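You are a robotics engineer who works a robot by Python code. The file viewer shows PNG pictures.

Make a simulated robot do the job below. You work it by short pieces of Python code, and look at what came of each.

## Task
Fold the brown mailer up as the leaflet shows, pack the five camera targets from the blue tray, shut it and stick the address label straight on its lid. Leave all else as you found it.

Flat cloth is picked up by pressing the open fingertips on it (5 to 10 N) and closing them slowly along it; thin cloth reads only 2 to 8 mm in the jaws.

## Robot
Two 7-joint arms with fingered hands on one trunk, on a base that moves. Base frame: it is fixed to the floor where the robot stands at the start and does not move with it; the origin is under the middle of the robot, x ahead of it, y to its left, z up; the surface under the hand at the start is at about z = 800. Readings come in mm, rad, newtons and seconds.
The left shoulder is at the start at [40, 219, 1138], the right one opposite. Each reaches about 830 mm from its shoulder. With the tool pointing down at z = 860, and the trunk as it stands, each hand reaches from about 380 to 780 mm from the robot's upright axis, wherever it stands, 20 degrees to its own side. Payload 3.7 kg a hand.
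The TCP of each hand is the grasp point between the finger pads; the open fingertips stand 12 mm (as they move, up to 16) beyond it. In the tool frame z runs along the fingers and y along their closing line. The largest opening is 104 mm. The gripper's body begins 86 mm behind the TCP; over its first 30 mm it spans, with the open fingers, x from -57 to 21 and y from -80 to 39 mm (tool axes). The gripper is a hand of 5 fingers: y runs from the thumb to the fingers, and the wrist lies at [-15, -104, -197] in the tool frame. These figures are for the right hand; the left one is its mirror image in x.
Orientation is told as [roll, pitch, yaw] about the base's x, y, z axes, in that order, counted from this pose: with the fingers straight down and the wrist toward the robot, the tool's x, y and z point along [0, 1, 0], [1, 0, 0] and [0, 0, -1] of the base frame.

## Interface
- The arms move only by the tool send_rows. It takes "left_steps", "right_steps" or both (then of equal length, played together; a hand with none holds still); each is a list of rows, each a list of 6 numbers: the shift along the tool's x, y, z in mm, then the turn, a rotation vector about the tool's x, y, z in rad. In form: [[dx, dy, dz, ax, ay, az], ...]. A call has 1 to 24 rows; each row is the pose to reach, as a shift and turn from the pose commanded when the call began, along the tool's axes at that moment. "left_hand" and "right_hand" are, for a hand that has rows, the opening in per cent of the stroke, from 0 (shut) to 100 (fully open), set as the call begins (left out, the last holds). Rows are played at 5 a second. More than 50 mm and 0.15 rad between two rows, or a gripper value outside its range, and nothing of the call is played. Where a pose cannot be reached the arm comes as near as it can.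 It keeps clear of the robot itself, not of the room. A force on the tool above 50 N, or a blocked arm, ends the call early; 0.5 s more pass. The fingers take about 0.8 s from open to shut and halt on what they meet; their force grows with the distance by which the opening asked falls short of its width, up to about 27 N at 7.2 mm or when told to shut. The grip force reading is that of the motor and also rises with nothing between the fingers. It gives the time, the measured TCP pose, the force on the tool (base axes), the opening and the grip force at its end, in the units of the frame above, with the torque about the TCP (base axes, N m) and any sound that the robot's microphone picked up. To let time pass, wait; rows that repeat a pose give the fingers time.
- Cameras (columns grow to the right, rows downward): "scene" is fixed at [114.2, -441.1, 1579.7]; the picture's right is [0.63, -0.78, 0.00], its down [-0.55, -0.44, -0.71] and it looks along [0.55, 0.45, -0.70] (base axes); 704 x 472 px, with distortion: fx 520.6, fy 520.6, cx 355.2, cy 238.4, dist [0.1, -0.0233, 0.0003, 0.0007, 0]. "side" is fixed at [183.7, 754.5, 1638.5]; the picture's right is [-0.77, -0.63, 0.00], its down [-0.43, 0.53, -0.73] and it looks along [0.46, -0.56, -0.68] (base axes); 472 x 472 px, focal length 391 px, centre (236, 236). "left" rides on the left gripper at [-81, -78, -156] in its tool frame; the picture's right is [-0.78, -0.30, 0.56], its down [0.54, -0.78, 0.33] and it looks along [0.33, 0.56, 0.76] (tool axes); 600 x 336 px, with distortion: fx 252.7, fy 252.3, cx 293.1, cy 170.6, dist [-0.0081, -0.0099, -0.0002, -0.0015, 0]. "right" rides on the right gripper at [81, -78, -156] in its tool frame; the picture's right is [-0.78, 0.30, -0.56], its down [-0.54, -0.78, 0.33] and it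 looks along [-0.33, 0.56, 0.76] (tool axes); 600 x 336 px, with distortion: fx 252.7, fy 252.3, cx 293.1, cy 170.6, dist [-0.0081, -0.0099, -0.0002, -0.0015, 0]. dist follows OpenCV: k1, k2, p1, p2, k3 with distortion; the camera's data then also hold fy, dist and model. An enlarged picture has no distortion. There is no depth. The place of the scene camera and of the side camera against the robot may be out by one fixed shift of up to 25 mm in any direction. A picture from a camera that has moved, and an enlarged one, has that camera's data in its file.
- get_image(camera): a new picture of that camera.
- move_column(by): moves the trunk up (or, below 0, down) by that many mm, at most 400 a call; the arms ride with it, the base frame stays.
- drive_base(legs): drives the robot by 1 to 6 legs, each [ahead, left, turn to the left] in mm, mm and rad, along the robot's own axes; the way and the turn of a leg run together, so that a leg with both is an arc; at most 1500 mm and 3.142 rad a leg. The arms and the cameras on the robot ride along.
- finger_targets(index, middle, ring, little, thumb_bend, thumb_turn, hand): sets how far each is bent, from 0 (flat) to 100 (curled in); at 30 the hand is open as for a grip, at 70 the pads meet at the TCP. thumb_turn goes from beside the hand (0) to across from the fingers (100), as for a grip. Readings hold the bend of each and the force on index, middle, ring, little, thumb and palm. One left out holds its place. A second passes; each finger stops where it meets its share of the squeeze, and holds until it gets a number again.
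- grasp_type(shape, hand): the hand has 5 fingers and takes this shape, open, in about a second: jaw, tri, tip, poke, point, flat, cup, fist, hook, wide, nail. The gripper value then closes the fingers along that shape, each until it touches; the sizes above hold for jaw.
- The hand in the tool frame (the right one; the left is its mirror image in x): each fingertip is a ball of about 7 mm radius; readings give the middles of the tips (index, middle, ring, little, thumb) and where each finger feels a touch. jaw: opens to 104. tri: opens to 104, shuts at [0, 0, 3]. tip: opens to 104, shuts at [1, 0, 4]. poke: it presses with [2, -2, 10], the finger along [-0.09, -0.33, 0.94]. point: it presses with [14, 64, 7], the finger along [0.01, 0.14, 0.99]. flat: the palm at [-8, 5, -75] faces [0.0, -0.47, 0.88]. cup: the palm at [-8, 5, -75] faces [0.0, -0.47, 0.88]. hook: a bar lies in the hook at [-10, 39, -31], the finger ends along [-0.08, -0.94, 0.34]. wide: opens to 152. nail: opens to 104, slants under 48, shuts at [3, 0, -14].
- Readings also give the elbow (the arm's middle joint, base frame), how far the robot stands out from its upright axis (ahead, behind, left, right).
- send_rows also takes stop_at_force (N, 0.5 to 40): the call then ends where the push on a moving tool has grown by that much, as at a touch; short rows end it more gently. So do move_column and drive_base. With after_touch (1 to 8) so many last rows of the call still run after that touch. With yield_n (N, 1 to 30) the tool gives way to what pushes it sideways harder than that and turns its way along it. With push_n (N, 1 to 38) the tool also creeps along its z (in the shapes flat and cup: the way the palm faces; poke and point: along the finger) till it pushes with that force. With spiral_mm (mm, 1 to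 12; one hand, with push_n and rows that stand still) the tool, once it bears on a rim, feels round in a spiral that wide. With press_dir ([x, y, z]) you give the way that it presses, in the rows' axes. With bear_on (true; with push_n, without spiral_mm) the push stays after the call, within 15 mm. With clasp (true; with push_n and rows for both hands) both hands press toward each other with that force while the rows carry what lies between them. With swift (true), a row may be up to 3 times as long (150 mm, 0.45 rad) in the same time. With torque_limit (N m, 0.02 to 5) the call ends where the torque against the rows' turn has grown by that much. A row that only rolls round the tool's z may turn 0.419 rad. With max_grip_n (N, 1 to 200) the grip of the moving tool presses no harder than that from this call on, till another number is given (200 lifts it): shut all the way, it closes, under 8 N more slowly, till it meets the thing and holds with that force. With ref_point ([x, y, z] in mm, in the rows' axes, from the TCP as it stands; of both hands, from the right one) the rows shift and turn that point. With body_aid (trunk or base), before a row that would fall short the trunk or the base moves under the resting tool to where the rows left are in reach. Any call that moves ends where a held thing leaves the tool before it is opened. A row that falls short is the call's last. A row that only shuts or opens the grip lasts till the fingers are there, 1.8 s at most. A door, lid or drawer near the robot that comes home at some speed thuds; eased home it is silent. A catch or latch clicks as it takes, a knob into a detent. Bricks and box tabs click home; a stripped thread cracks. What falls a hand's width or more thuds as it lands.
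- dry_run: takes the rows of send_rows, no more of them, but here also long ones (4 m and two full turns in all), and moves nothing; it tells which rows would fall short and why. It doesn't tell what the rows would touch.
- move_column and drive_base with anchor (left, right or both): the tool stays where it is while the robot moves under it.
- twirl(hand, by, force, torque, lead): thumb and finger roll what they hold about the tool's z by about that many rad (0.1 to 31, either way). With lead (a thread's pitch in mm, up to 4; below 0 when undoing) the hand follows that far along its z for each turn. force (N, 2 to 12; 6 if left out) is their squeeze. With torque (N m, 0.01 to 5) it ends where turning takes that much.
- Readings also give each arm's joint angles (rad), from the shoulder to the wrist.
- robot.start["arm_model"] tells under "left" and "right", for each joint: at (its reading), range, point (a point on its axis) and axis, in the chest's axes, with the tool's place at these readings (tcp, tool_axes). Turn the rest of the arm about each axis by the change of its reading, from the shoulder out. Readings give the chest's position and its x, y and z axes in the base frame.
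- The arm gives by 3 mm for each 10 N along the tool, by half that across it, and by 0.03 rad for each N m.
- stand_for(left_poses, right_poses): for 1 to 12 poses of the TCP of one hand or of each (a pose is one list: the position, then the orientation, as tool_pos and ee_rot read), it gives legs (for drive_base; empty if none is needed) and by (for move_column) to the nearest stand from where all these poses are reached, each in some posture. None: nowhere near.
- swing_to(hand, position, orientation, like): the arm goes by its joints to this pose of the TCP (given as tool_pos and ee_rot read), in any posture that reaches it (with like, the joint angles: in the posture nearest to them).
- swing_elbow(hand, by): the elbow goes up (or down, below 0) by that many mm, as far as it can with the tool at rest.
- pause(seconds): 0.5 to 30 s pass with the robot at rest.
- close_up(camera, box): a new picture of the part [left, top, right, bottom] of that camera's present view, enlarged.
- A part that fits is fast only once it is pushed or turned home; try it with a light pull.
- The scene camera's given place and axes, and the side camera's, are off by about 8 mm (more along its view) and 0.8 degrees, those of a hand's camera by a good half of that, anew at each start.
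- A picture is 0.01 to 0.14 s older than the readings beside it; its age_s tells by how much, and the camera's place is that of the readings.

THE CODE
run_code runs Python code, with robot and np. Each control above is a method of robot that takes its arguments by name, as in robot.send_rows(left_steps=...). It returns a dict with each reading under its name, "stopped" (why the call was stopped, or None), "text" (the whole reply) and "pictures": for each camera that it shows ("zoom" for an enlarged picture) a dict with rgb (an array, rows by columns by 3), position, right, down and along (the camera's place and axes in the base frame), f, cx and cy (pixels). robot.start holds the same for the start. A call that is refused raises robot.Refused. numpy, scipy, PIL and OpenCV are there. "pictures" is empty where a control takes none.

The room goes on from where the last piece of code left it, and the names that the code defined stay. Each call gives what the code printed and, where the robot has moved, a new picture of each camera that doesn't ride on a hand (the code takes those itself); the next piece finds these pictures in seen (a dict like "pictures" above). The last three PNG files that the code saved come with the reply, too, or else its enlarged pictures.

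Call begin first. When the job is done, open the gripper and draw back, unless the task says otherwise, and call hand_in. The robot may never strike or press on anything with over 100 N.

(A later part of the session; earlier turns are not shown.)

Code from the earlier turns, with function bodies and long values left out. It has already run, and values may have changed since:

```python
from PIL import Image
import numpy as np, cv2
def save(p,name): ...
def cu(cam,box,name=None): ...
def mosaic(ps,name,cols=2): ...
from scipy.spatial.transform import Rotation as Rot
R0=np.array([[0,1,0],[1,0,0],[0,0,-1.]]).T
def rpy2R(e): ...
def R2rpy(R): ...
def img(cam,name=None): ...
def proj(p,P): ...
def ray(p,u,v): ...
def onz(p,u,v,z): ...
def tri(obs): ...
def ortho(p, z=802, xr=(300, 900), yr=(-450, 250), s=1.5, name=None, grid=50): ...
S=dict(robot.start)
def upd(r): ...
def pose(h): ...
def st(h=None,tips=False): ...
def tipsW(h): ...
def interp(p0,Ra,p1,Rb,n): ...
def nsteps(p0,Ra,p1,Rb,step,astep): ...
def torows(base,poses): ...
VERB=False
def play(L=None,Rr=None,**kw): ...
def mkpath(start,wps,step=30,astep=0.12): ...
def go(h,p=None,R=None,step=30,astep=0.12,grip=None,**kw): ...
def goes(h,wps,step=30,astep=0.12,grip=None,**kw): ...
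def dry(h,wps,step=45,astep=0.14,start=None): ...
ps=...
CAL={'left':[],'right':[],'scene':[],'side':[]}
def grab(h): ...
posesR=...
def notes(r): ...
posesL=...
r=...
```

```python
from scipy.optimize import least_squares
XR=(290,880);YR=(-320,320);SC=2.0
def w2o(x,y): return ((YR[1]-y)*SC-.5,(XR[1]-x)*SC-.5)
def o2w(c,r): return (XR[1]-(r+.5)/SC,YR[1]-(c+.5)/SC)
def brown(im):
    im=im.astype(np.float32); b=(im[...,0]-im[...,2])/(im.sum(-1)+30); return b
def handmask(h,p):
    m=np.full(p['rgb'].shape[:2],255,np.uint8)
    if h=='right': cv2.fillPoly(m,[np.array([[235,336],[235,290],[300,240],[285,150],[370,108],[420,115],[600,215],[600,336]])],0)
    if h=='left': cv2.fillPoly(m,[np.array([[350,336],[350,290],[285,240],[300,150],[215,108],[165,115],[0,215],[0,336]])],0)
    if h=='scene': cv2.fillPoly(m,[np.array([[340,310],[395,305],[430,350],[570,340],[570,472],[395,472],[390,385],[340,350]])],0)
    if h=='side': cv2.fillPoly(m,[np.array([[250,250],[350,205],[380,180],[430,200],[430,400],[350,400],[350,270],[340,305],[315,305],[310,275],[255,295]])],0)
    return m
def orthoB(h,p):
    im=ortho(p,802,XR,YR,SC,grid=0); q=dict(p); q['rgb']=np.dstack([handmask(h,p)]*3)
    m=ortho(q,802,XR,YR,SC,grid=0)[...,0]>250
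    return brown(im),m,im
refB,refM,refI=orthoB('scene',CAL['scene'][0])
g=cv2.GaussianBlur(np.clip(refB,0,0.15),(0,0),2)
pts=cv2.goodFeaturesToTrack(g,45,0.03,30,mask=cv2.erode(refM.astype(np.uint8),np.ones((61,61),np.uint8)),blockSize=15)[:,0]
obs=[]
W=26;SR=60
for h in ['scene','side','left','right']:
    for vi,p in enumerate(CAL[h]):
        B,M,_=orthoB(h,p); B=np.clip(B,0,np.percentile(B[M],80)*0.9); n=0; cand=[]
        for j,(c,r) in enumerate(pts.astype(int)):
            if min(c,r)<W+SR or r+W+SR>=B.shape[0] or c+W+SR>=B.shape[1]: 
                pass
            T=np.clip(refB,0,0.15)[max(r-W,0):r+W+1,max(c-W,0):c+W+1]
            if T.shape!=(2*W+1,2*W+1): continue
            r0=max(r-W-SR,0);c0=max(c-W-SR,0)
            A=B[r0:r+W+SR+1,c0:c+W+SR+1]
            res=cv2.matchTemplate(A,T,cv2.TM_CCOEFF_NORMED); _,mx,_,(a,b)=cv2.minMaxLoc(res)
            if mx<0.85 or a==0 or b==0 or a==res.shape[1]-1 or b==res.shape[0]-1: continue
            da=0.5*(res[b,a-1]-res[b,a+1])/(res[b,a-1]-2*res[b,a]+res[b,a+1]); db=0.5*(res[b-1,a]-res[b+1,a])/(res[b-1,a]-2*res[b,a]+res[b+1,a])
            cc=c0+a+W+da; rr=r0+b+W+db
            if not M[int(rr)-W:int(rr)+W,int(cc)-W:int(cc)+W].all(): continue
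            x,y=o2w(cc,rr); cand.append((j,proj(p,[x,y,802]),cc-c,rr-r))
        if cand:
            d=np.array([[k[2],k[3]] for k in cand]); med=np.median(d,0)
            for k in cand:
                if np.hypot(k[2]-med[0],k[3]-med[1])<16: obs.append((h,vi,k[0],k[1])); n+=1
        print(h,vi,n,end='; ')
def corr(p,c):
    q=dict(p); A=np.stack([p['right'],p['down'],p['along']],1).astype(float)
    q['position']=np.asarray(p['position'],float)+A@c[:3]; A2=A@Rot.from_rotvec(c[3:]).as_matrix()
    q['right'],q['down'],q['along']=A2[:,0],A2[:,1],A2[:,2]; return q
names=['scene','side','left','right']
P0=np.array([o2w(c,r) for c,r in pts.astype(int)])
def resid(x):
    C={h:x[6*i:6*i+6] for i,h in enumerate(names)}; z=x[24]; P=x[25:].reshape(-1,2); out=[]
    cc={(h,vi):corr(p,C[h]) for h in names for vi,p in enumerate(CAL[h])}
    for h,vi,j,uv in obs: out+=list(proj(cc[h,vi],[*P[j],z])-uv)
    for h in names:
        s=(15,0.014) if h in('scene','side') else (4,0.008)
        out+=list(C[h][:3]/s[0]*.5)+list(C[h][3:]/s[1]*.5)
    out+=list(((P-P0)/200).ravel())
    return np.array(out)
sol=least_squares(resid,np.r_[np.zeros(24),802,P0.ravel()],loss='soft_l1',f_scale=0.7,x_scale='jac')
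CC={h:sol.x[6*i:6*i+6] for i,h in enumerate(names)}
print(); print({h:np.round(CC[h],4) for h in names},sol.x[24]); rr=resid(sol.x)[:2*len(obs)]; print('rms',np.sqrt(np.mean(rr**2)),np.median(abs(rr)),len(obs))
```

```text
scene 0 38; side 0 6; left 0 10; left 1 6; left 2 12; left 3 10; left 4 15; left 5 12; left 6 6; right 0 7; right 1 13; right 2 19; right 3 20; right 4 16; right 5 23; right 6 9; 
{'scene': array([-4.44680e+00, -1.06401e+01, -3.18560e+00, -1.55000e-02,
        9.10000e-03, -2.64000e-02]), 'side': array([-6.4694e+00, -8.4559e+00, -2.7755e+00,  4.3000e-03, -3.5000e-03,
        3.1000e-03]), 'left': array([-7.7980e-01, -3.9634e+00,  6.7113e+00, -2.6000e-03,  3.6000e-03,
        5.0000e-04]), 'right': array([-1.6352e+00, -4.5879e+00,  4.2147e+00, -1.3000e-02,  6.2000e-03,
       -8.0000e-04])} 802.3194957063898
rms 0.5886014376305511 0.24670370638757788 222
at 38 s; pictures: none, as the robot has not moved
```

```python
go('right',[520,-150,960],rpy2R([0,0,0]),step=40,astep=0.14)
go('left',[470,230,1000],rpy2R([-0.55,-0.0,-0.9]),step=40,astep=0.14)
def cimg(cam): return corr(img(cam),CC[cam])
def ccu(cam,box): return corr(cu(cam,[float(b) for b in box]),CC[cam])
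def look(cam,P,half,name=None):
    p=cimg(cam); u,v=proj(p,P); d=np.linalg.norm(np.asarray(P)-p['position']); hp=half*p['f']/d
    H,W=p['rgb'].shape[:2]; hx=hp*W/H
    u=np.clip(u,hx,W-hx) if hx<W/2 else W/2; v=np.clip(v,hp,H-hp) if hp<H/2 else H/2
    q=ccu(cam,[max(0,u-hx),max(0,v-hp),min(W,u+hx),min(H,v+hp)])
    if name: save(q,name)
    return q
ims=[];SH={}
for s in ['poke','point','flat','hook','nail','tip']:
    upd(robot.grasp_type(shape=s,hand='right')); SH[s]=np.array(S['right_fingertips']); print(s,S['right_fingertips'],S['right_bend'])
    ims.append(look('left',[510,-150,1000],110))
mosaic(ims,'a.png',cols=2)
```

```text
poke [[2.3, 2.0, 3.1], [-8.8, -4.1, -41.6], [-24.5, -6.6, -51.8], [-38.2, -8.7, -57.0], [10.3, -0.2, -38.0]] [71.0, 90.0, 93.0, 93.0, 100.0, 96.0]
point [[15.2, 65.1, -1.2], [-10.5, -6.3, -54.7], [-24.9, -10.0, -59.8], [-37.5, -10.0, -62.0], [19.9, 33.8, -28.4]] [27.0, 98.0, 98.0, 96.0, 100.0, 65.0]
flat [[11.1, 96.2, -22.9], [-11.2, 98.7, -12.2], [-31.6, 87.3, -14.0], [-56.7, 69.2, -29.0], [41.7, 55.7, -47.5]] [1.0, 6.0, 9.0, 12.0, 33.0, 10.0]
hook [[7.7, 34.3, -14.6], [-11.4, 40.2, -8.4], [-27.9, 31.7, -14.9], [-47.9, 25.9, -27.9], [48.2, 49.3, -42.4]] [57.0, 48.0, 56.0, 62.0, 77.0, 15.0]
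nail [[-0.3, 56.7, 3.1], [-9.8, -1.6, -41.4], [-24.9, -6.7, -53.1], [-36.9, -7.5, -58.9], [4.6, -56.4, 3.2]] [32.0, 90.0, 93.0, 94.0, 32.0, 94.0]
tip [[-0.3, 58.2, 3.5], [-9.3, -3.3, -47.5], [-24.6, -6.0, -54.8], [-35.4, -7.3, -62.0], [-0.6, -59.5, 2.3]] [30.0, 93.0, 95.0, 96.0, 34.0, 97.0]
at 50 s; pictures: scene, side, a.png
```

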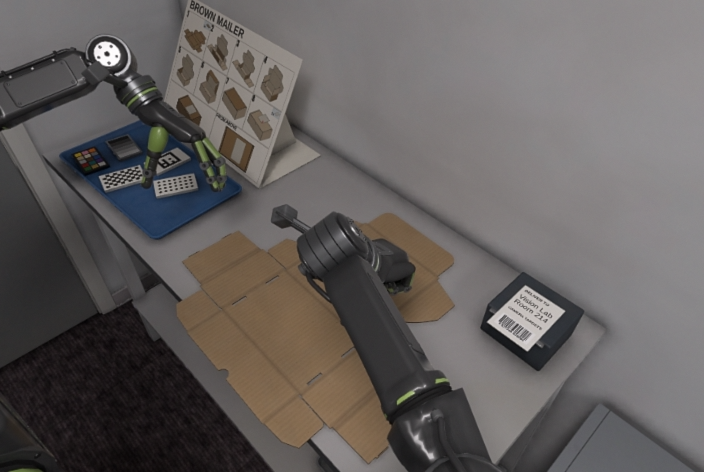

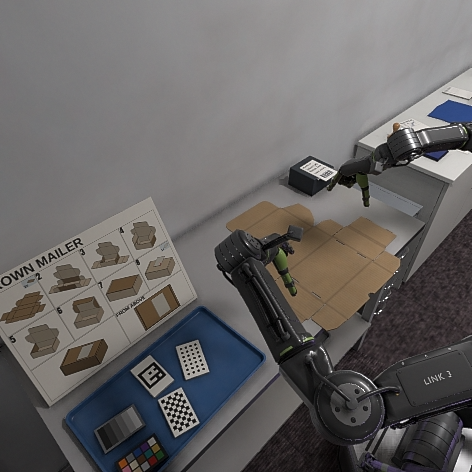

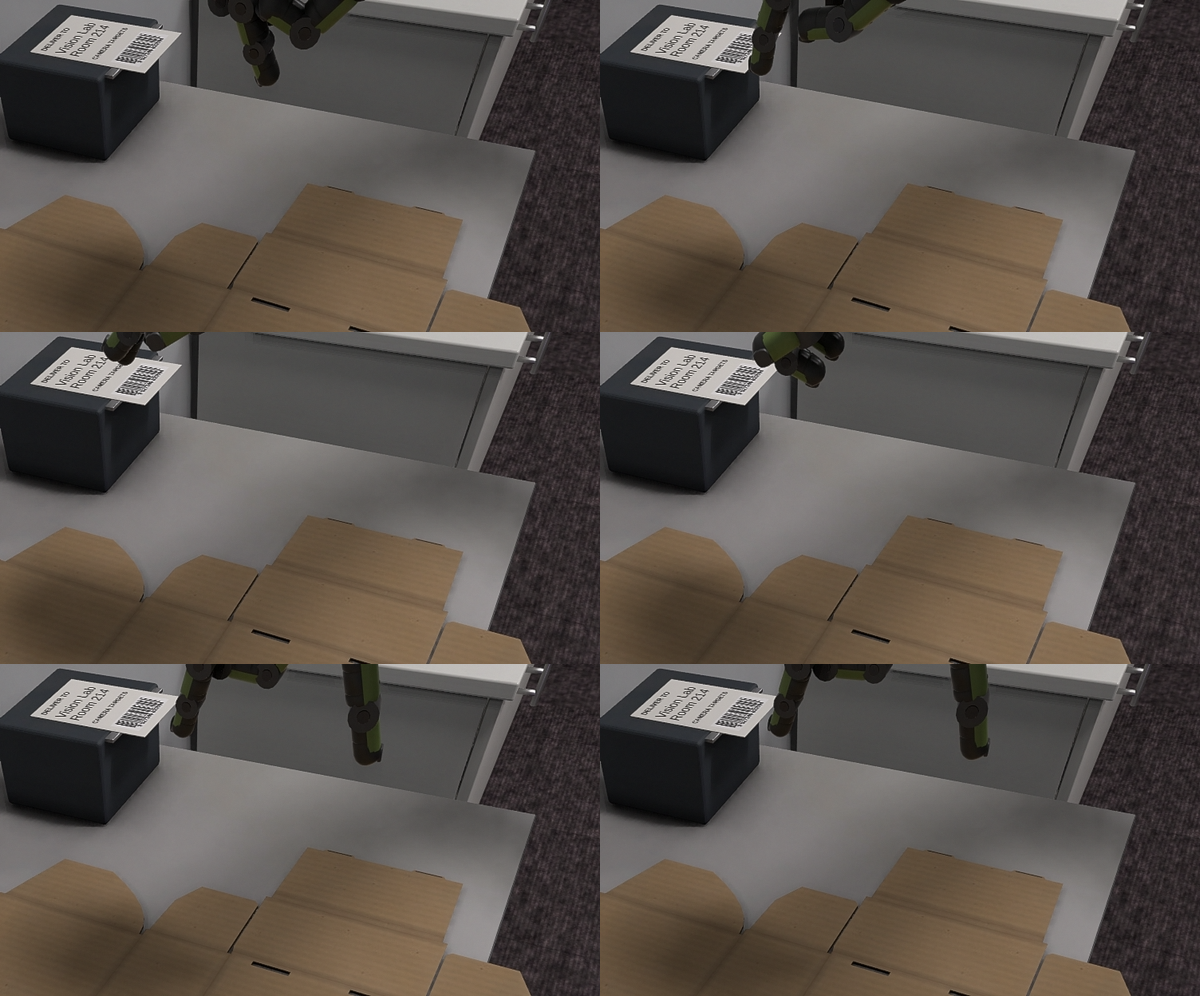

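```python
AM=robot.start['arm_model']
def rodr(a,t):
    K=np.array([[0,-a[2],a[1]],[a[2],0,-a[0]],[-a[1],a[0],0]]); return np.eye(3)+np.sin(t)*K+(1-np.cos(t))*K@K
AMn={h:dict(at=np.array(AM[h]['at']),rng=np.array(AM[h]['range']),pt=np.array(AM[h]['point'],float),ax=np.array([np.array(a)/np.linalg.norm(a) for a in AM[h]['axis']]),tcp=np.array(AM[h]['tcp'],float),Rt=Rot.from_matrix(np.array(AM[h]['tool_axes']).T).as_matrix()) for h in ['left','right']}
def chest(): return np.array(S['chest position'],float),np.array(S['chest axes'],float).T
def fk(h,q,ch=None,full=False):
    m=AMn[h]; c,Rc=ch if ch else chest(); R=Rc.copy(); t=c.copy(); pts=[];axs=[]
    for i in range(7):
        pts.append(R@m['pt'][i]+t); axs.append(R@m['ax'][i])
        Ri=rodr(m['ax'][i],q[i]-m['at'][i]); t=t+R@(m['pt'][i]-Ri@m['pt'][i]); R=R@Ri
    p=R@m['tcp']+t; Rt=R@m['Rt']
    return (p,Rt,np.array(pts),np.array(axs)) if full else (p,Rt)
def ik(h,p,R,q0,ch=None,it=60,center=0.0):
    m=AMn[h]; q=np.array(q0,float); lo=m['rng'][:,0]+0.03; hi=m['rng'][:,1]-0.03
    for k in range(it):
        pp,RR,pts,axs=fk(h,q,ch,True)
        e=np.r_[(p-pp)/300,Rot.from_matrix(R@RR.T).as_rotvec()]
        if np.linalg.norm(e)<1e-3 and (center==0 or k>it//2): break
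        J=np.vstack([np.cross(axs,pp-pts).T/300,axs.T]); w=np.ones(7)
        for _ in range(3):
            Jw=J*w; Ji=Jw.T@np.linalg.inv(Jw@Jw.T+1e-3*np.eye(6)); dq=Ji@e
            if center and k<it-8:
                g=-center*((q-(lo+hi)/2)/((hi-lo)/2))**5; dq=dq+w*(g-Ji@Jw@g)
            bad=((q>=hi-1e-6)&(dq>0))|((q<=lo+1e-6)&(dq<0))
            if not (bad&(w>0)).any(): break
            w[bad]=0
        n=np.abs(dq).max(); 
        if n>0.4: dq*=0.4/n
        q=np.clip(q+dq,lo,hi)
    pp,RR=fk(h,q,ch); return q,np.linalg.norm(p-pp),np.linalg.norm(Rot.from_matrix(R@RR.T).as_rotvec())
for h in ['left','right']:
    p,R=fk(h,S[h+'_joint angles']); print(h,np.round(p-pose(h)[0],1),np.round(Rot.from_matrix(R@pose(h)[1].T).as_rotvec(),3),S[h+'_joint angles'])
CAMT={'right':(np.array([81,-78,-156.]),np.array([[-0.78,0.30,-0.56],[-0.54,-0.78,0.33],[-0.33,0.56,0.76]]).T),'left':(np.array([-81,-78,-156.]),np.array([[-0.78,-0.30,0.56],[0.54,-0.78,0.33],[0.33,0.56,0.76]]).T)}
print(S['chest position'],S['robot x, y, heading'],S['trunk travel left (down, up)'])
go('left',[500,130,1010],rpy2R([-0.9,0.0,-0.9]),step=40,astep=0.14); st('left')
ims=[]
for s in ['poke','point','flat','hook','nail','jaw']:
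    upd(robot.grasp_type(shape=s,hand='right')); SH[s]=np.array(S['right_fingertips'])
    if s=='nail': go('right',grip=15)
    ims.append(look('left',[510,-150,1010],110))
mosaic(ims,'a.png',cols=2)
```

```text
left [-2.4  2.8  1.2] [-0.002 -0.004  0.   ] [1.269, 0.995, -1.052, 1.459, 2.101, -1.412, -0.283]
right [-3.   1.7  2. ] [-0.    -0.001 -0.   ] [1.456, 0.763, -1.372, 1.936, -2.194, 1.447, -1.984]
[1.7, 1.7, 1142.1] [2.4, -1.9, 0.001] [-380.0, 92.0]
left pos [ 500.1  130.  1009.7] rpy [-0.899  0.002 -0.897] F [ 0.2 -0.4 -0.1] w 104.0 ff [0.0, 0.0, 0.0, 0.0, 0.0, 0.0] jaw
at 62 s; pictures: scene, side, a.png
```

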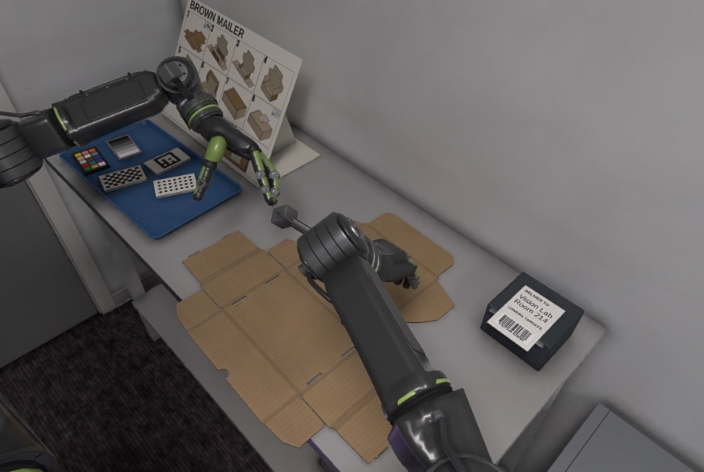

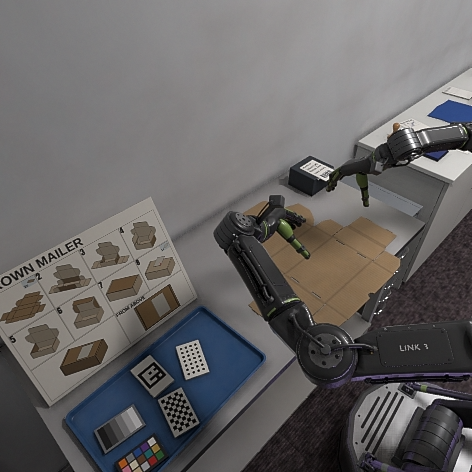

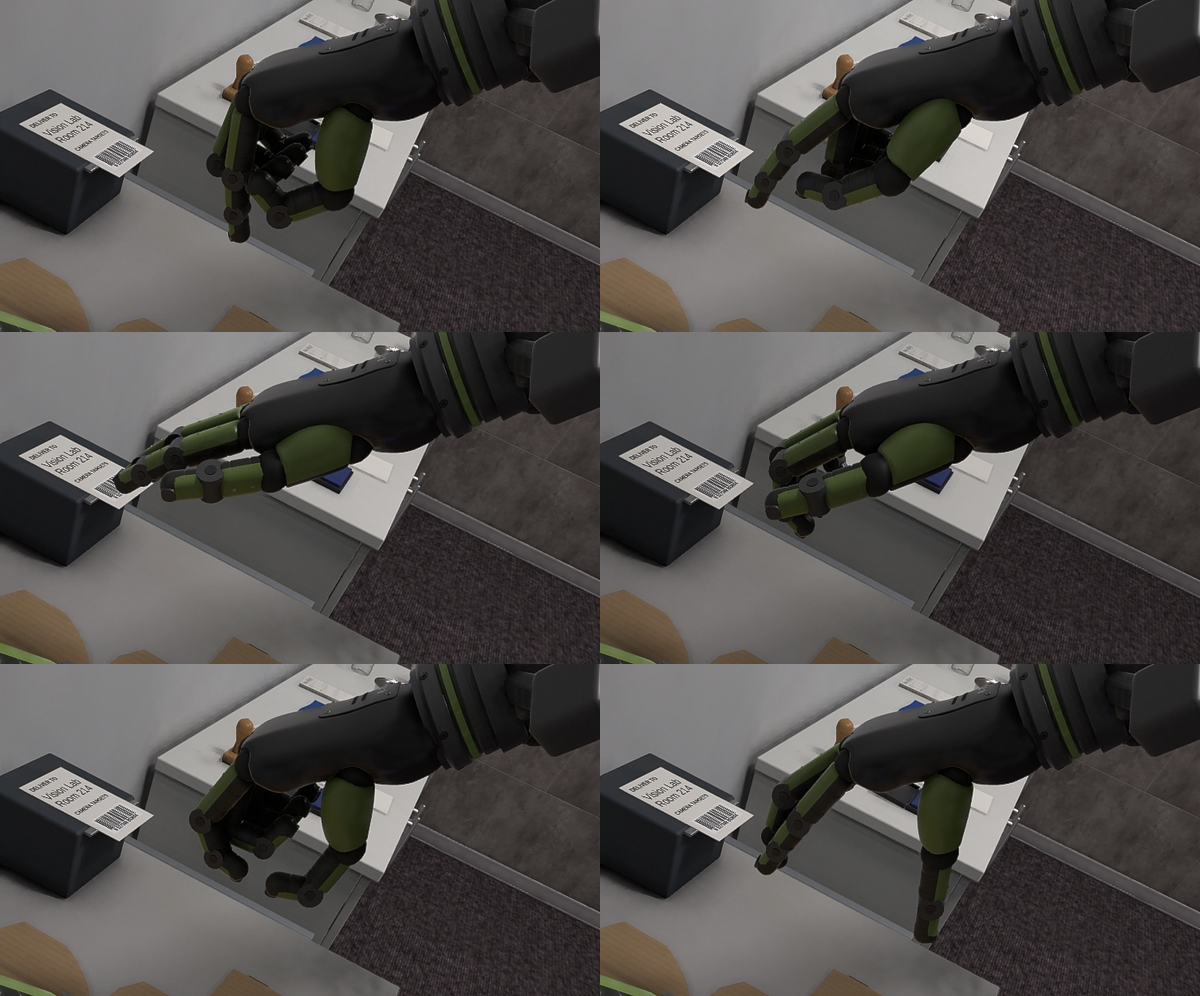

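```python
def plane(p,O,A,B,ar,br,s=3,grid=10,lab=20,name=None):
    # picture right = A, picture down = B
    W=int((ar[1]-ar[0])*s); H=int((br[1]-br[0])*s)
    a=ar[0]+(np.arange(W)+.5)/s; b=br[0]+(np.arange(H)+.5)/s
    bb,aa=np.meshgrid(b,a,indexing='ij')
    P=np.asarray(O,float)+aa[...,None]*np.asarray(A,float)+bb[...,None]*np.asarray(B,float)
    uv=proj(p,P).astype(np.float32)
    im=np.ascontiguousarray(cv2.remap(np.asarray(p['rgb']).astype(np.uint8),uv[...,0],uv[...,1],cv2.INTER_CUBIC))
    im=np.clip(255*(im/255.)**0.7,0,255).astype(np.uint8)
    if grid:
        for x in np.arange(np.ceil(ar[0]/grid)*grid,ar[1],grid):
            for y in np.arange(np.ceil(br[0]/grid)*grid,br[1],grid):
                cv2.circle(im,(int((x-ar[0])*s),int((y-br[0])*s)),1,(0,255,255),-1)
        for x in np.arange(np.ceil(ar[0]/lab)*lab,ar[1],lab): cv2.putText(im,'%d'%x,(int((x-ar[0])*s)-10,12),0,0.38,(255,255,0),1)
        for y in np.arange(np.ceil(br[0]/lab)*lab,br[1],lab): cv2.putText(im,'%d'%y,(2,int((y-br[0])*s)+4),0,0.38,(255,255,0),1)
    if name: Image.fromarray(im).save(name)
    return {'rgb':im}
c=cimg('left')['position']; p,R=pose('right'); d=c-p; print(c,R.T@d)
ims=[]
for s,g in [('nail',45),('nail',25),('nail',5),('jaw',10),('poke',None),('point',None)]:
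    if S['right_shape']!=s: upd(robot.grasp_type(shape=s,hand='right'))
    if g is not None: go('right',grip=g); upd(robot.pause(seconds=0.5))
    p,R=pose('right'); q=look('left',p+R@[0,0,-45],85)
    im=plane(q,p,-R[:,1],R[:,2],(-90,70),(-110,25),s=3.3)
    for t in np.array(S['right_fingertips'])[[0,4]]: cv2.circle(im['rgb'],(int((-t[1]+90)*3.3),int((t[2]+110)*3.3)),23,(255,0,0),1)
    ims.append(im); print(s,g,S['right_grip_width'],S['right_fingertips'],S['right_bend'])
mosaic(ims,'a.png',cols=3)
```

```text
[ 510.90581102  226.75116751 1168.33155512] [ 376.84209232  -11.62982661 -209.26365369]
nail 45 46.5 [[1.2, 29.6, -14.0], [-9.3, -3.6, -47.1], [-25.2, -7.6, -54.9], [-37.3, -8.2, -62.2], [1.2, -30.8, -14.8]] [61.0, 93.0, 95.0, 96.0, 39.0, 100.0]
nail 25 26.0 [[2.1, 18.7, -14.0], [-9.3, -3.6, -47.1], [-25.2, -7.6, -54.9], [-37.3, -8.2, -62.2], [1.9, -21.3, -14.3]] [71.0, 93.0, 95.0, 96.0, 50.0, 100.0]
nail 5 3.9 [[3.9, 8.5, -13.8], [-9.3, -3.6, -47.1], [-25.3, -6.7, -54.9], [-37.3, -8.2, -62.2], [3.1, -10.6, -15.3]] [75.0, 93.0, 95.0, 96.0, 50.0, 100.0]
jaw 10 9.1 [[5.8, 13.4, 3.6], [-11.5, 12.1, 4.1], [-27.6, 13.4, -0.4], [-42.7, 14.4, -11.1], [0.3, -12.9, 3.0]] [66.0, 66.0, 66.0, 66.0, 67.0, 100.0]
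poke None 0.0 [[1.4, 5.0, 3.8], [-10.5, -3.7, -43.0], [-24.7, -7.4, -51.9], [-39.8, -7.7, -56.4], [10.8, 0.8, -38.2]] [68.0, 90.0, 93.0, 92.0, 100.0, 94.0]
point None 0.0 [[13.9, 64.0, -1.1], [-9.3, -8.4, -52.1], [-24.9, -10.5, -56.6], [-37.9, -10.9, -62.3], [18.2, 32.6, -27.4]] [28.0, 96.0, 97.0, 96.0, 99.0, 59.0]
at 76 s; pictures: scene, side, a.png
```

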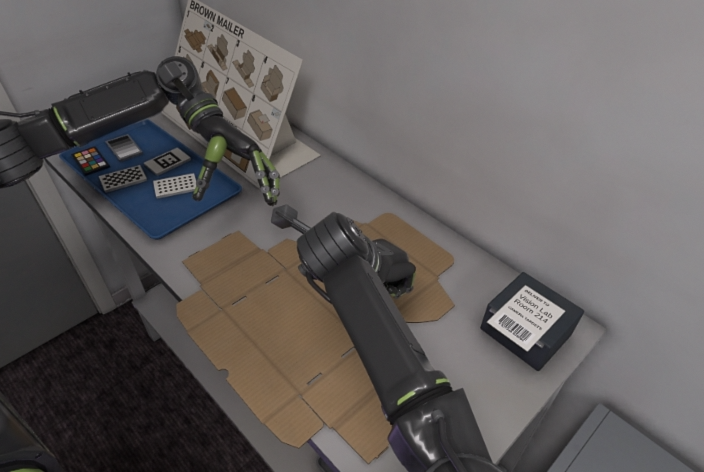

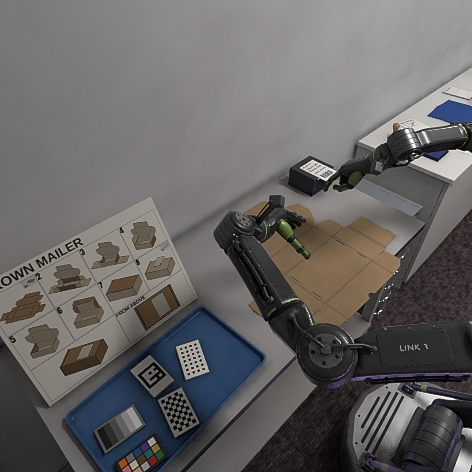

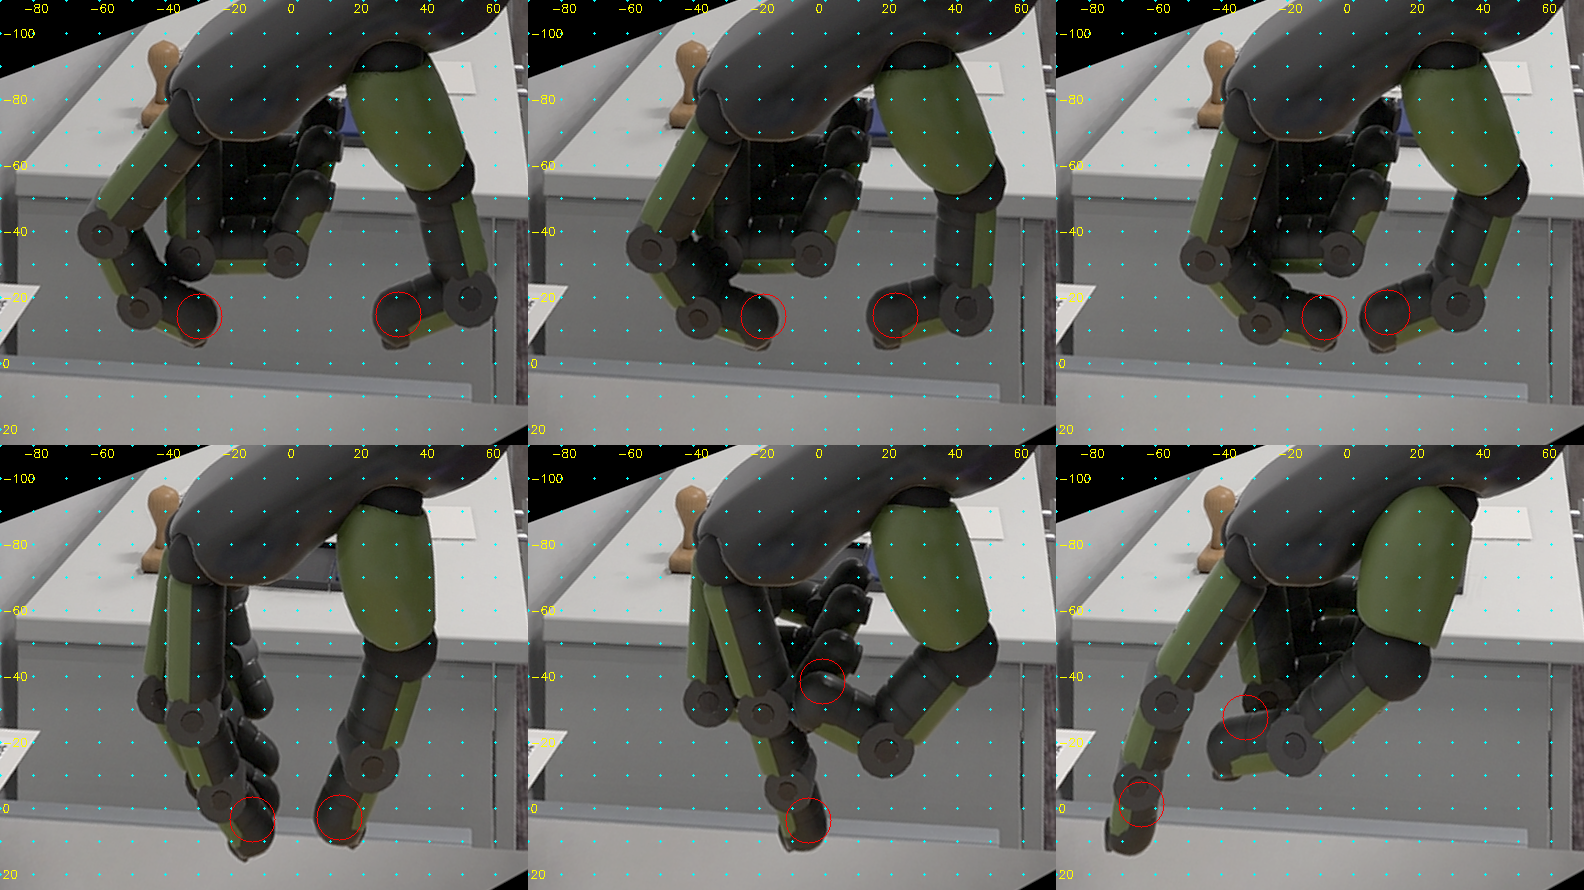

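```python
go('left',[450,260,1020],rpy2R([0,0,0]),step=40,astep=0.14)
upd(robot.grasp_type(shape='poke',hand='right'))
VERB=True
def touchdown(h,xy,z0,R=R0,f=2,depth=25):
    go(h,[xy[0],xy[1],z0],R,step=40); upd(robot.pause(seconds=0.5))
    r=go(h,[xy[0],xy[1],z0-depth],R,step=2,stop_at_force=f)
    upd(robot.pause(seconds=0.6)); st(h,True); 
    go(h,[xy[0],xy[1],z0+15],R,step=20)
    return r
r=touchdown('right',[580,-270],822)
print(r['text'])
r=touchdown('right',[480,-60],822)
go('right',[450,-200,980],R0)
```

```text
>> right_touch: [[5.3, 3.4, 11.4], -, -, -, -] | stopped in row 9 (right hand): the force on the tool changed by as much as was asked; the commanded pose now lies on the row's line, as far along as the tool got
  STOPPED stopped in row 9 (right hand): the force on the tool changed by as much as was asked; the commanded pose now lies on the row's line, as far along as the tool got
right pos [ 579.7 -269.8  810.4] rpy [-0.002 -0.001  0.001] F [-1.4  0.4  1. ] w 0.0 ff [1.3, 0.0, 0.1, 0.0, 0.0, 0.0] poke
   tips [[580.5, -267.9, 807.8], [575.6, -278.3, 857.7], [571.9, -294.7, 866.0], [570.5, -307.7, 872.5], [576.9, -263.4, 851.2]]
time_s: 84.1
left_tool_pos: [450.1, 258.9, 1020.2]
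left_ee_rot: [0.003, 0.001, -0.005]
left_wrist_force: [0.0, 0.5, 0.0]
left_wrist_torque: [0.0, 0.0, 0.01]
left_grip_width: 104.0
left_grasp_force: 0.1
left_shape: jaw
left_bend: [30.0, 30.0, 30.0, 30.0, 30.0, 97.0]
left_finger forces: [0.0, 0.1, 0.0, 0.0, 0.1, 0.1]
left_fingertips: [[-5.9, 58.0, 3.1], [11.3, 59.2, 4.2], [27.4, 59.6, 0.0], [43.2, 57.4, -18.9], [0.2, -58.7, 2.7]]
left_joint angles: [1.529, 1.178, -1.239, 2.18, 1.185, -1.461, 0.974]
left_elbow: [177.3, 505.1, 1142.7]
right_tool_pos: [579.7, -269.7, 810.6]
right_ee_rot: [-0.002, -0.001, 0.001]
right_wrist_force: [0.0, 0.1, 1.2]
right_wrist_torque: [-0.03, -0.04, -0.02]
right_grip_width: 0.0
right_grasp_force: 0.1
right_shape: poke
right_bend: [71.0, 93.0, 95.0, 96.0, 100.0, 100.0]
right_finger forces: [1.7, 0.1, 0.1, 0.0, 0.0, 0.1]
right_fingertips: [[1.9, 0.8, 2.6], [-8.6, -4.1, -47.3], [-25.0, -7.8, -55.6], [-38.0, -9.2, -62.0], [6.3, -2.8, -40.8]]
right_touch: [[5.3, 3.4, 11.4], -, -, -, -]
right_joint angles: [1.192, 0.894, -1.454, 1.581, -2.314, 0.93, -2.238]
right_elbow: [241.4, -457.4, 1062.9]
right joints allow a turn about the tool's z of: [2.269, -0.349]
trunk travel left (down, up): [-380.0, 92.0]
robot x, y, heading: [2.4, -1.9, 0.001]
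stands out: [622.0, 357.0, 575.0, 523.0]
chest position: [2.6, 0.5, 1141.1]
chest axes: [[1.0, 0.0, -0.0017], [0.0, 1.0, -0.0003], [0.0017, 0.0003, 1.0]]
stopped in row 9 (right hand): the force on the tool changed by as much as was asked; the commanded pose now lies on the row's line, as far along as the tool got
  >> right_touch: [[5.0, 3.6, 11.3], -, -, -, -] | stopped in row 7 (right hand): the force on the tool changed by as much as was asked; the commanded pose now lies on the row's line, as far along as the tool got
  STOPPED stopped in row 7 (right hand): the force on the tool changed by as much as was asked; the commanded pose now lies on the row's line, as far along as the tool got
right pos [480.9 -58.7 814.1] rpy [0.006 0.003 0.003] F [0.8 0.5 0.2] w 0.0 ff [0.0, 0.0, 0.0, 0.0, 0.1, 0.0] poke
   tips [[479.3, -55.3, 812.7], [477.0, -67.6, 861.4], [473.3, -84.1, 869.6], [472.0, -97.1, 875.9], [478.2, -52.7, 854.9]]
at 94 s; pictures: scene, side
```

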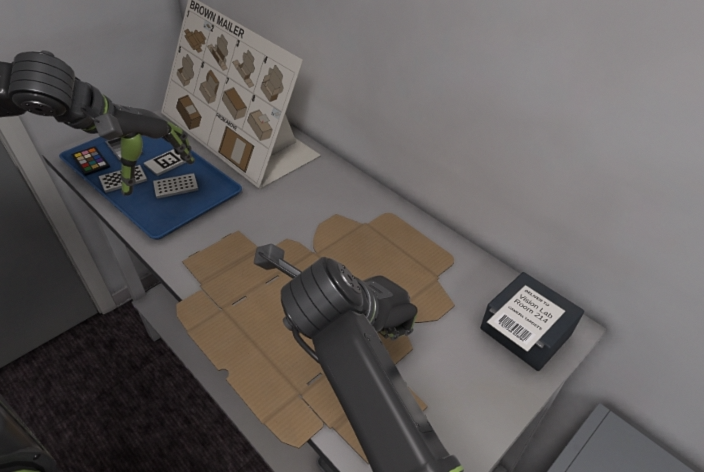

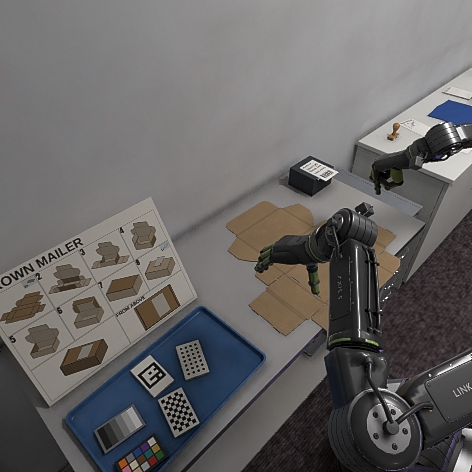

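```python
VERB=False
go('right',[380,-420,1060],R0,step=40)
def Rz(a): return Rot.from_rotvec([0,0,a]).as_matrix()
def hires(cam,O,A,B,ar,br,s,n=(2,2),**kw):
    # stitched plane view from several close-ups
    p=cimg(cam); H,W=p['rgb'].shape[:2]; rows=[]
    ae=np.linspace(ar[0],ar[1],n[0]+1); be=np.linspace(br[0],br[1],n[1]+1)
    full=plane(p,O,A,B,ar,br,s,grid=0)['rgb']
    for i in range(n[0]):
        for j in range(n[1]):
            cs=np.array([np.asarray(O)+a*np.asarray(A)+b*np.asarray(B) for a in ae[i:i+2] for b in be[j:j+2]]); uv=proj(p,cs)
            lo=np.maximum(uv.min(0)-4,0); hi=np.minimum(uv.max(0)+4,[W,H])
            if (hi-lo).min()<8: continue
            q=ccu(cam,[lo[0],lo[1],hi[0],hi[1]]); im=plane(q,O,A,B,ar,br,s,grid=0)['rgb']
            c0,c1=[int((a-ar[0])*s) for a in ae[i:i+2]]; r0,r1=[int((b-br[0])*s) for b in be[j:j+2]]
            full[r0:r1,c0:c1]=im[r0:r1,c0:c1]
    return full
def gridit(im,ar,br,s,grid=10,lab=20,sa=1,sb=1):
    im=np.ascontiguousarray(im)
    for x in np.arange(np.ceil(ar[0]/grid)*grid,ar[1],grid):
        for y in np.arange(np.ceil(br[0]/grid)*grid,br[1],grid):
            im[int((y-br[0])*s),int((x-ar[0])*s)]=(0,255,255)
            if x%50==0 and y%50==0: cv2.drawMarker(im,(int((x-ar[0])*s),int((y-br[0])*s)),(0,255,255),cv2.MARKER_CROSS,6,1)
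    for x in np.arange(np.ceil(ar[0]/lab)*lab,ar[1],lab): cv2.putText(im,'%d'%(x*sa),(int((x-ar[0])*s)-10,12),0,0.38,(255,255,0),1)
    for y in np.arange(np.ceil(br[0]/lab)*lab,br[1],lab): cv2.putText(im,'%d'%(y*sb),(2,int((y-br[0])*s)+4),0,0.38,(255,255,0),1)
    return im
BO=np.array([470.,-10,802]); BA=np.radians(-6.8); U=Rz(BA)[:,0]; V=Rz(BA)[:,1]
ar=(-300,300); br=(-380,170)
im=hires('scene',BO,-V,-U,ar,br,2.2,n=(3,3)); FLAT=im.copy()
Image.fromarray(gridit(im,ar,br,2.2,sa=-1,sb=-1)).save('a.png')
```

```text
at 96 s; pictures: scene, side, a.png
```

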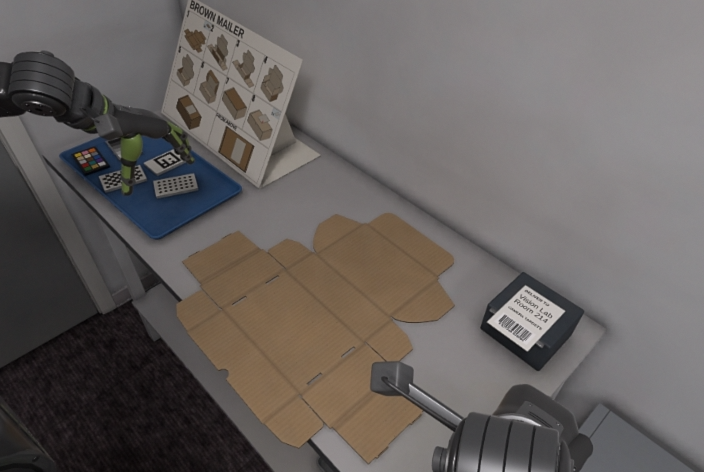

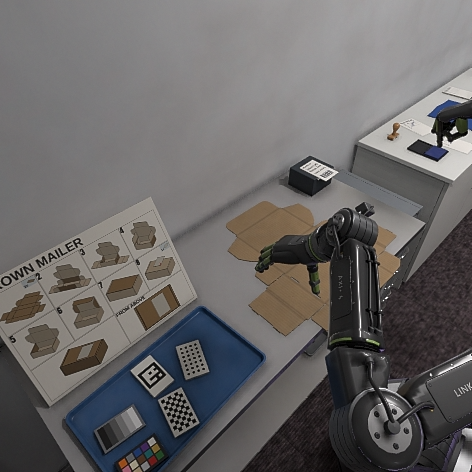

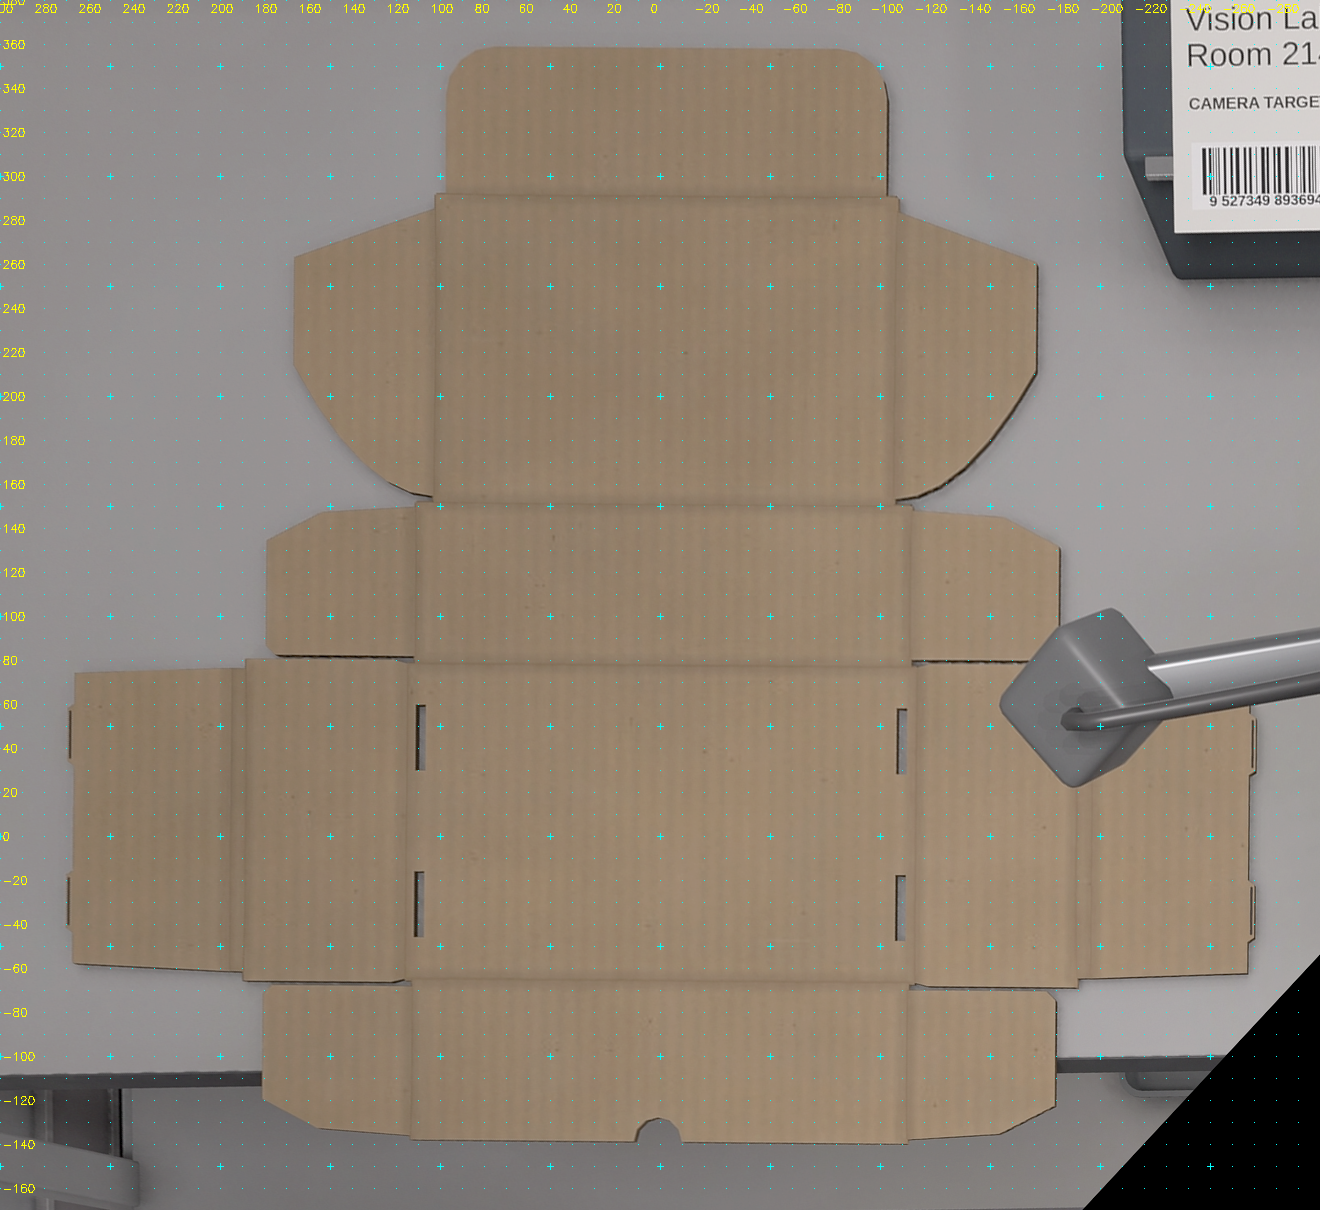

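```python
BOX={'o':BO+6.3*U-0.3*V,'a':np.radians(-7.25)}; BOX['o'][2]=801
def B2W(P): return BOX['o']+np.asarray(P,float)@Rz(BOX['a']).T
def W2B(P): return (np.asarray(P,float)-BOX['o'])@Rz(BOX['a'])
def BR(R): return Rz(BOX['a'])@R
# name: parent, hinge point, outward dir, polygon (flat u,v)
PN={}
def addp(n,par,hp,d,poly): PN[n]=dict(par=par,hp=np.array([*hp,0.]),d=np.array([*d,0.]),poly=np.array([[*q,0.] for q in poly]))
addp('base',None,(0,0),(1,0),[(-71.7,-114.8),(71.7,-114.8),(71.7,114.8),(-71.7,114.8)])
addp('F','base',(-71.7,0),(-1,0),[(-71.7,-112.5),(-71.7,112.5),(-145.2,112.5),(-145.2,-112.5)])
addp('B','base',(71.7,0),(1,0),[(71.7,-112.5),(71.7,112.5),(144.7,112.5),(144.7,-112.5)])
addp('lid','B',(144.7,0),(1,0),[(144.7,-104),(144.7,104),(284.7,104),(284.7,-104)])
addp('tuck','lid',(284.7,0),(1,0),[(284.7,-100),(284.7,100),(330,100),(345,94),(352,80),(352,-80),(345,-94),(330,-100)])
for s,k in [(1,'L'),(-1,'R')]:
    addp('FE'+k,'F',(0,s*112.5),(0,s),[(-74.7,s*112.5),(-74.7,s*180.5),(-127,s*180.5),(-140,s*156),(-143,s*112.5)])
    addp('BE'+k,'B',(0,s*112.5),(0,s),[(74.7,s*112.5),(74.7,s*180.5),(127,s*180.5),(140,s*156),(143,s*112.5)])
    addp('S'+k,'base',(0,s*114.8),(0,s),[(-73,s*114.8),(73,s*114.8),(73,s*189),(-73,s*189)])
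    addp('P'+k,'S'+k,(0,s*189),(0,s),[(-69,s*189),(69,s*189),(69,s*195.5),(-69,s*195.5)])
    addp('I'+k,'P'+k,(0,s*195.5),(0,s),[(-69,s*195.5),(69,s*195.5),(66,s*267),(-66,s*267)])
    addp('D'+k,'lid',(0,s*104),(0,s),[(147,s*104),(149,s*116),(156,s*130),(175,s*150),(205,s*169),(255,s*169),(277,s*104)])
ANG={n:0. for n in PN}
def ptf(n,A=None):
    A=ANG if A is None else A; q=PN[n]
    if q['par'] is None: return np.eye(3),np.zeros(3)
    R,t=ptf(q['par'],A); Ri=rodr(np.cross(q['d'],[0,0,1.]),np.radians(A[n]))
    return R@Ri, t+R@(q['hp']-Ri@q['hp'])
def pp(n,P,A=None):
    R,t=ptf(n,A); return B2W(np.asarray(P,float)@R.T+t)
def wA(**k): A=dict(ANG); A.update(k); return A
def overlay(p,A=None,name=None,only=None,gam=0.7):
    im=np.ascontiguousarray(np.clip(255*(np.asarray(p['rgb'])/255.)**gam,0,255).astype(np.uint8))
    for n in (only or PN):
        P=pp(n,PN[n]['poly'],A)
        for a,b in zip(P,np.roll(P,-1,0)):
            seg=a+(b-a)*np.linspace(0,1,int(np.linalg.norm(b-a)/4)+2)[:,None]
            seg=seg[(seg-p['position'])@p['along']>30]
            for u,v in proj(p,seg):
                if 0<=u<im.shape[1] and 0<=v<im.shape[0]: cv2.circle(im,(int(round(u)),int(round(v))),1,(0,255,255),-1)
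    if name: Image.fromarray(im).save(name)
    return {'rgb':im}
overlay(look('scene',B2W([60,0,0]),230),name='a.png')
q=cu('side',[270,250,472,472],'b.png')
```

```text
at 96 s; pictures: a.png, b.png
```

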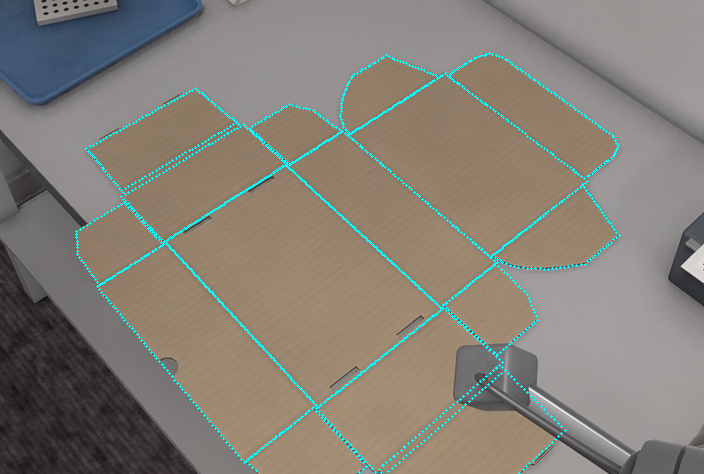

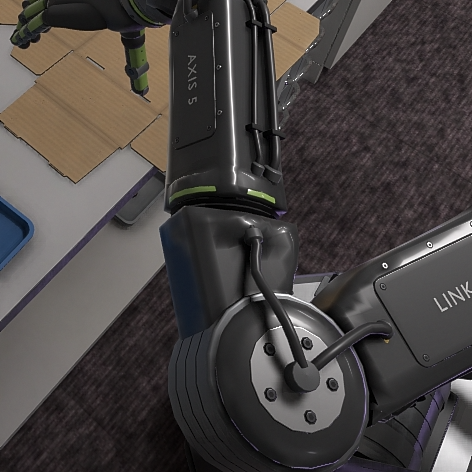

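```python
MIR=np.array([-1,1,1.])
def handcaps(h,tips=None,shape=None):
    # capsules in the tool frame, from fingertip readings
    T=np.array(S[h+'_fingertips'] if tips is None else tips,float)
    if h=='left': T=T*MIR
    M=np.array([[8,32,-75],[-10,35,-73],[-27,32,-75],[-42,25,-80.]]); caps=[]
    for i in range(4):
        d=T[i]-M[i]; L=np.hypot(d[1],d[2]); 
        l1,l2,l3=47,28,15
        best=None
        for b in np.linspace(0,1.9,39):
            e=np.array([l1+l2*np.cos(b)+l3*np.cos(1.7*b),l2*np.sin(b)+l3*np.sin(1.7*b)])
            if best is None or abs(np.linalg.norm(e)-L)<best[0]: best=(abs(np.linalg.norm(e)-L),b,e)
        _,b,e=best; a0=np.arctan2(d[2],d[1])-np.arctan2(e[1],e[0]); k=L/np.linalg.norm(e)
        P1=M[i]+[d[0]*.5,k*l1*np.cos(a0),k*l1*np.sin(a0)]; P2=P1+[d[0]*.3,k*l2*np.cos(a0+b),k*l2*np.sin(a0+b)]
        n='imrl'[i]; caps+=[(n+'1',M[i],P1,9),(n+'2',P1,P2,8),(n+'3',P2,T[i],7)]
    C=np.array([3,-28,-92.]); d=T[4]-C; L=np.linalg.norm(d); bul=np.sqrt(max(0,100**2-L**2))*0.42
    n=np.cross([1,0,0],d); n/=np.linalg.norm(n)
    if abs(d[0])>25: n=n*0.5+np.array([.5,0,0])
    P1=C+d*0.42+n*bul*0.9; P2=C+d*0.85+n*bul*0.8
    caps+=[('t1',C,P1,15),('t2',P1,P2,9.5),('t3',P2,T[4],7.5)]
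    for x in (5,-17,-38): caps.append(('palm',np.array([x,22,-80.]),np.array([x*.6-6,-45,-120.]),17))
    caps.append(('wrist',np.array([-15,-58,-136.]),np.array([-15,-104,-197.]),42))
    caps.append(('cam',np.array([88,-88,-170.]),np.array([20,-95,-180.]),26))
    if h=='left': caps=[(n,a*MIR,b*MIR,r) for n,a,b,r in caps]
    return caps
def cappts(caps):
    P=[];Rr=[];N=[]
    for n,a,b,r in caps:
        k=max(2,int(np.linalg.norm(b-a)/6)+1)
        for t in np.linspace(0,1,k): P.append(a+(b-a)*t); Rr.append(r); N.append(n)
    return np.array(P),np.array(Rr),np.array(N)
def polydist(Q,poly):
    q=Q[:,:2]; A=poly[:,:2]; Bq=np.roll(A,-1,0); e=Bq-A
    t=np.clip(((q[:,None]-A)*e).sum(-1)/(e*e).sum(-1),0,1); d=np.linalg.norm(q[:,None]-(A+t[...,None]*e),axis=-1).min(1)
    cr=e[:,0]*(q[:,None,1]-A[:,1])-e[:,1]*(q[:,None,0]-A[:,0]); ins=(cr>=0).all(1)|(cr<=0).all(1)
    return np.hypot(np.where(ins,0,d),Q[:,2])
TE=dict(p=BO+(-104)*U,a=np.radians(-5.9))
def clear(h,p,R,A=None,tips=None,thr=8,cp=None):
    P,Rr,N=cp if cp else cappts(handcaps(h,tips)); W=p+P@R.T; Bx=W2B(W); out={}
    for n in PN:
        Rp,t=ptf(n,A); d=polydist((Bx-t)@Rp,PN[n]['poly'])-Rr-1
        for nm in np.unique(N[d<thr]): out[n+':'+nm]=round(float(d[N==nm].min()))
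    tu=(W-TE['p'])@Rz(TE['a'])[:,0]; d=np.where(tu>0,W[:,2]-800,np.hypot(tu,np.maximum(W[:,2]-800,0)))-Rr
    for nm in np.unique(N[d<thr]): out['table:'+nm]=round(float(d[N==nm].min()))
    d=(490-tu)-Rr
    if d.min()<25: out['WALL']=round(float(d.min()))
    return out
def hh(pl,Rl,pr,Rr_,tl=None,tr=None):
    a,ra,na=cappts(handcaps('left',tl)); b,rb,nb=cappts(handcaps('right',tr))
    D=np.linalg.norm((pl+a@Rl.T)[:,None]-(pr+b@Rr_.T)[None],axis=-1)-ra[:,None]-rb[None]; i,j=np.unravel_index(D.argmin(),D.shape)
    return round(float(D.min())),str(na[i]),str(nb[j])
go('right',[400,-330,1020],R0,step=40)
upd(robot.drive_base(legs=[[-121,67,-0.1265]]))
print(S['robot x, y, heading'],S['stopped']); st()
print(S['left_joint angles'],S['right_joint angles'])
```

```text
[-118.5, 74.8, -0.126] None
left pos [ 363.   276.3 1020.2] rpy [ 0.002  0.    -0.132] F [-0.3 -0.5  0.6] w 104.0 ff [0.0, 0.0, 0.0, 0.0, 0.0, 0.1] jaw
right pos [ 238.8 -300.6 1020.1] rpy [-0.001 -0.005 -0.125] F [ 0.7 -0.4 -0.4] w 0.0 ff [0.0, 0.0, 0.0, 0.0, 0.1, 0.0] poke
[1.529, 1.176, -1.239, 2.178, 1.185, -1.459, 0.972] [1.381, 1.494, -1.073, 2.276, -1.841, 1.353, -2.347]
at 99 s; pictures: scene, side
```

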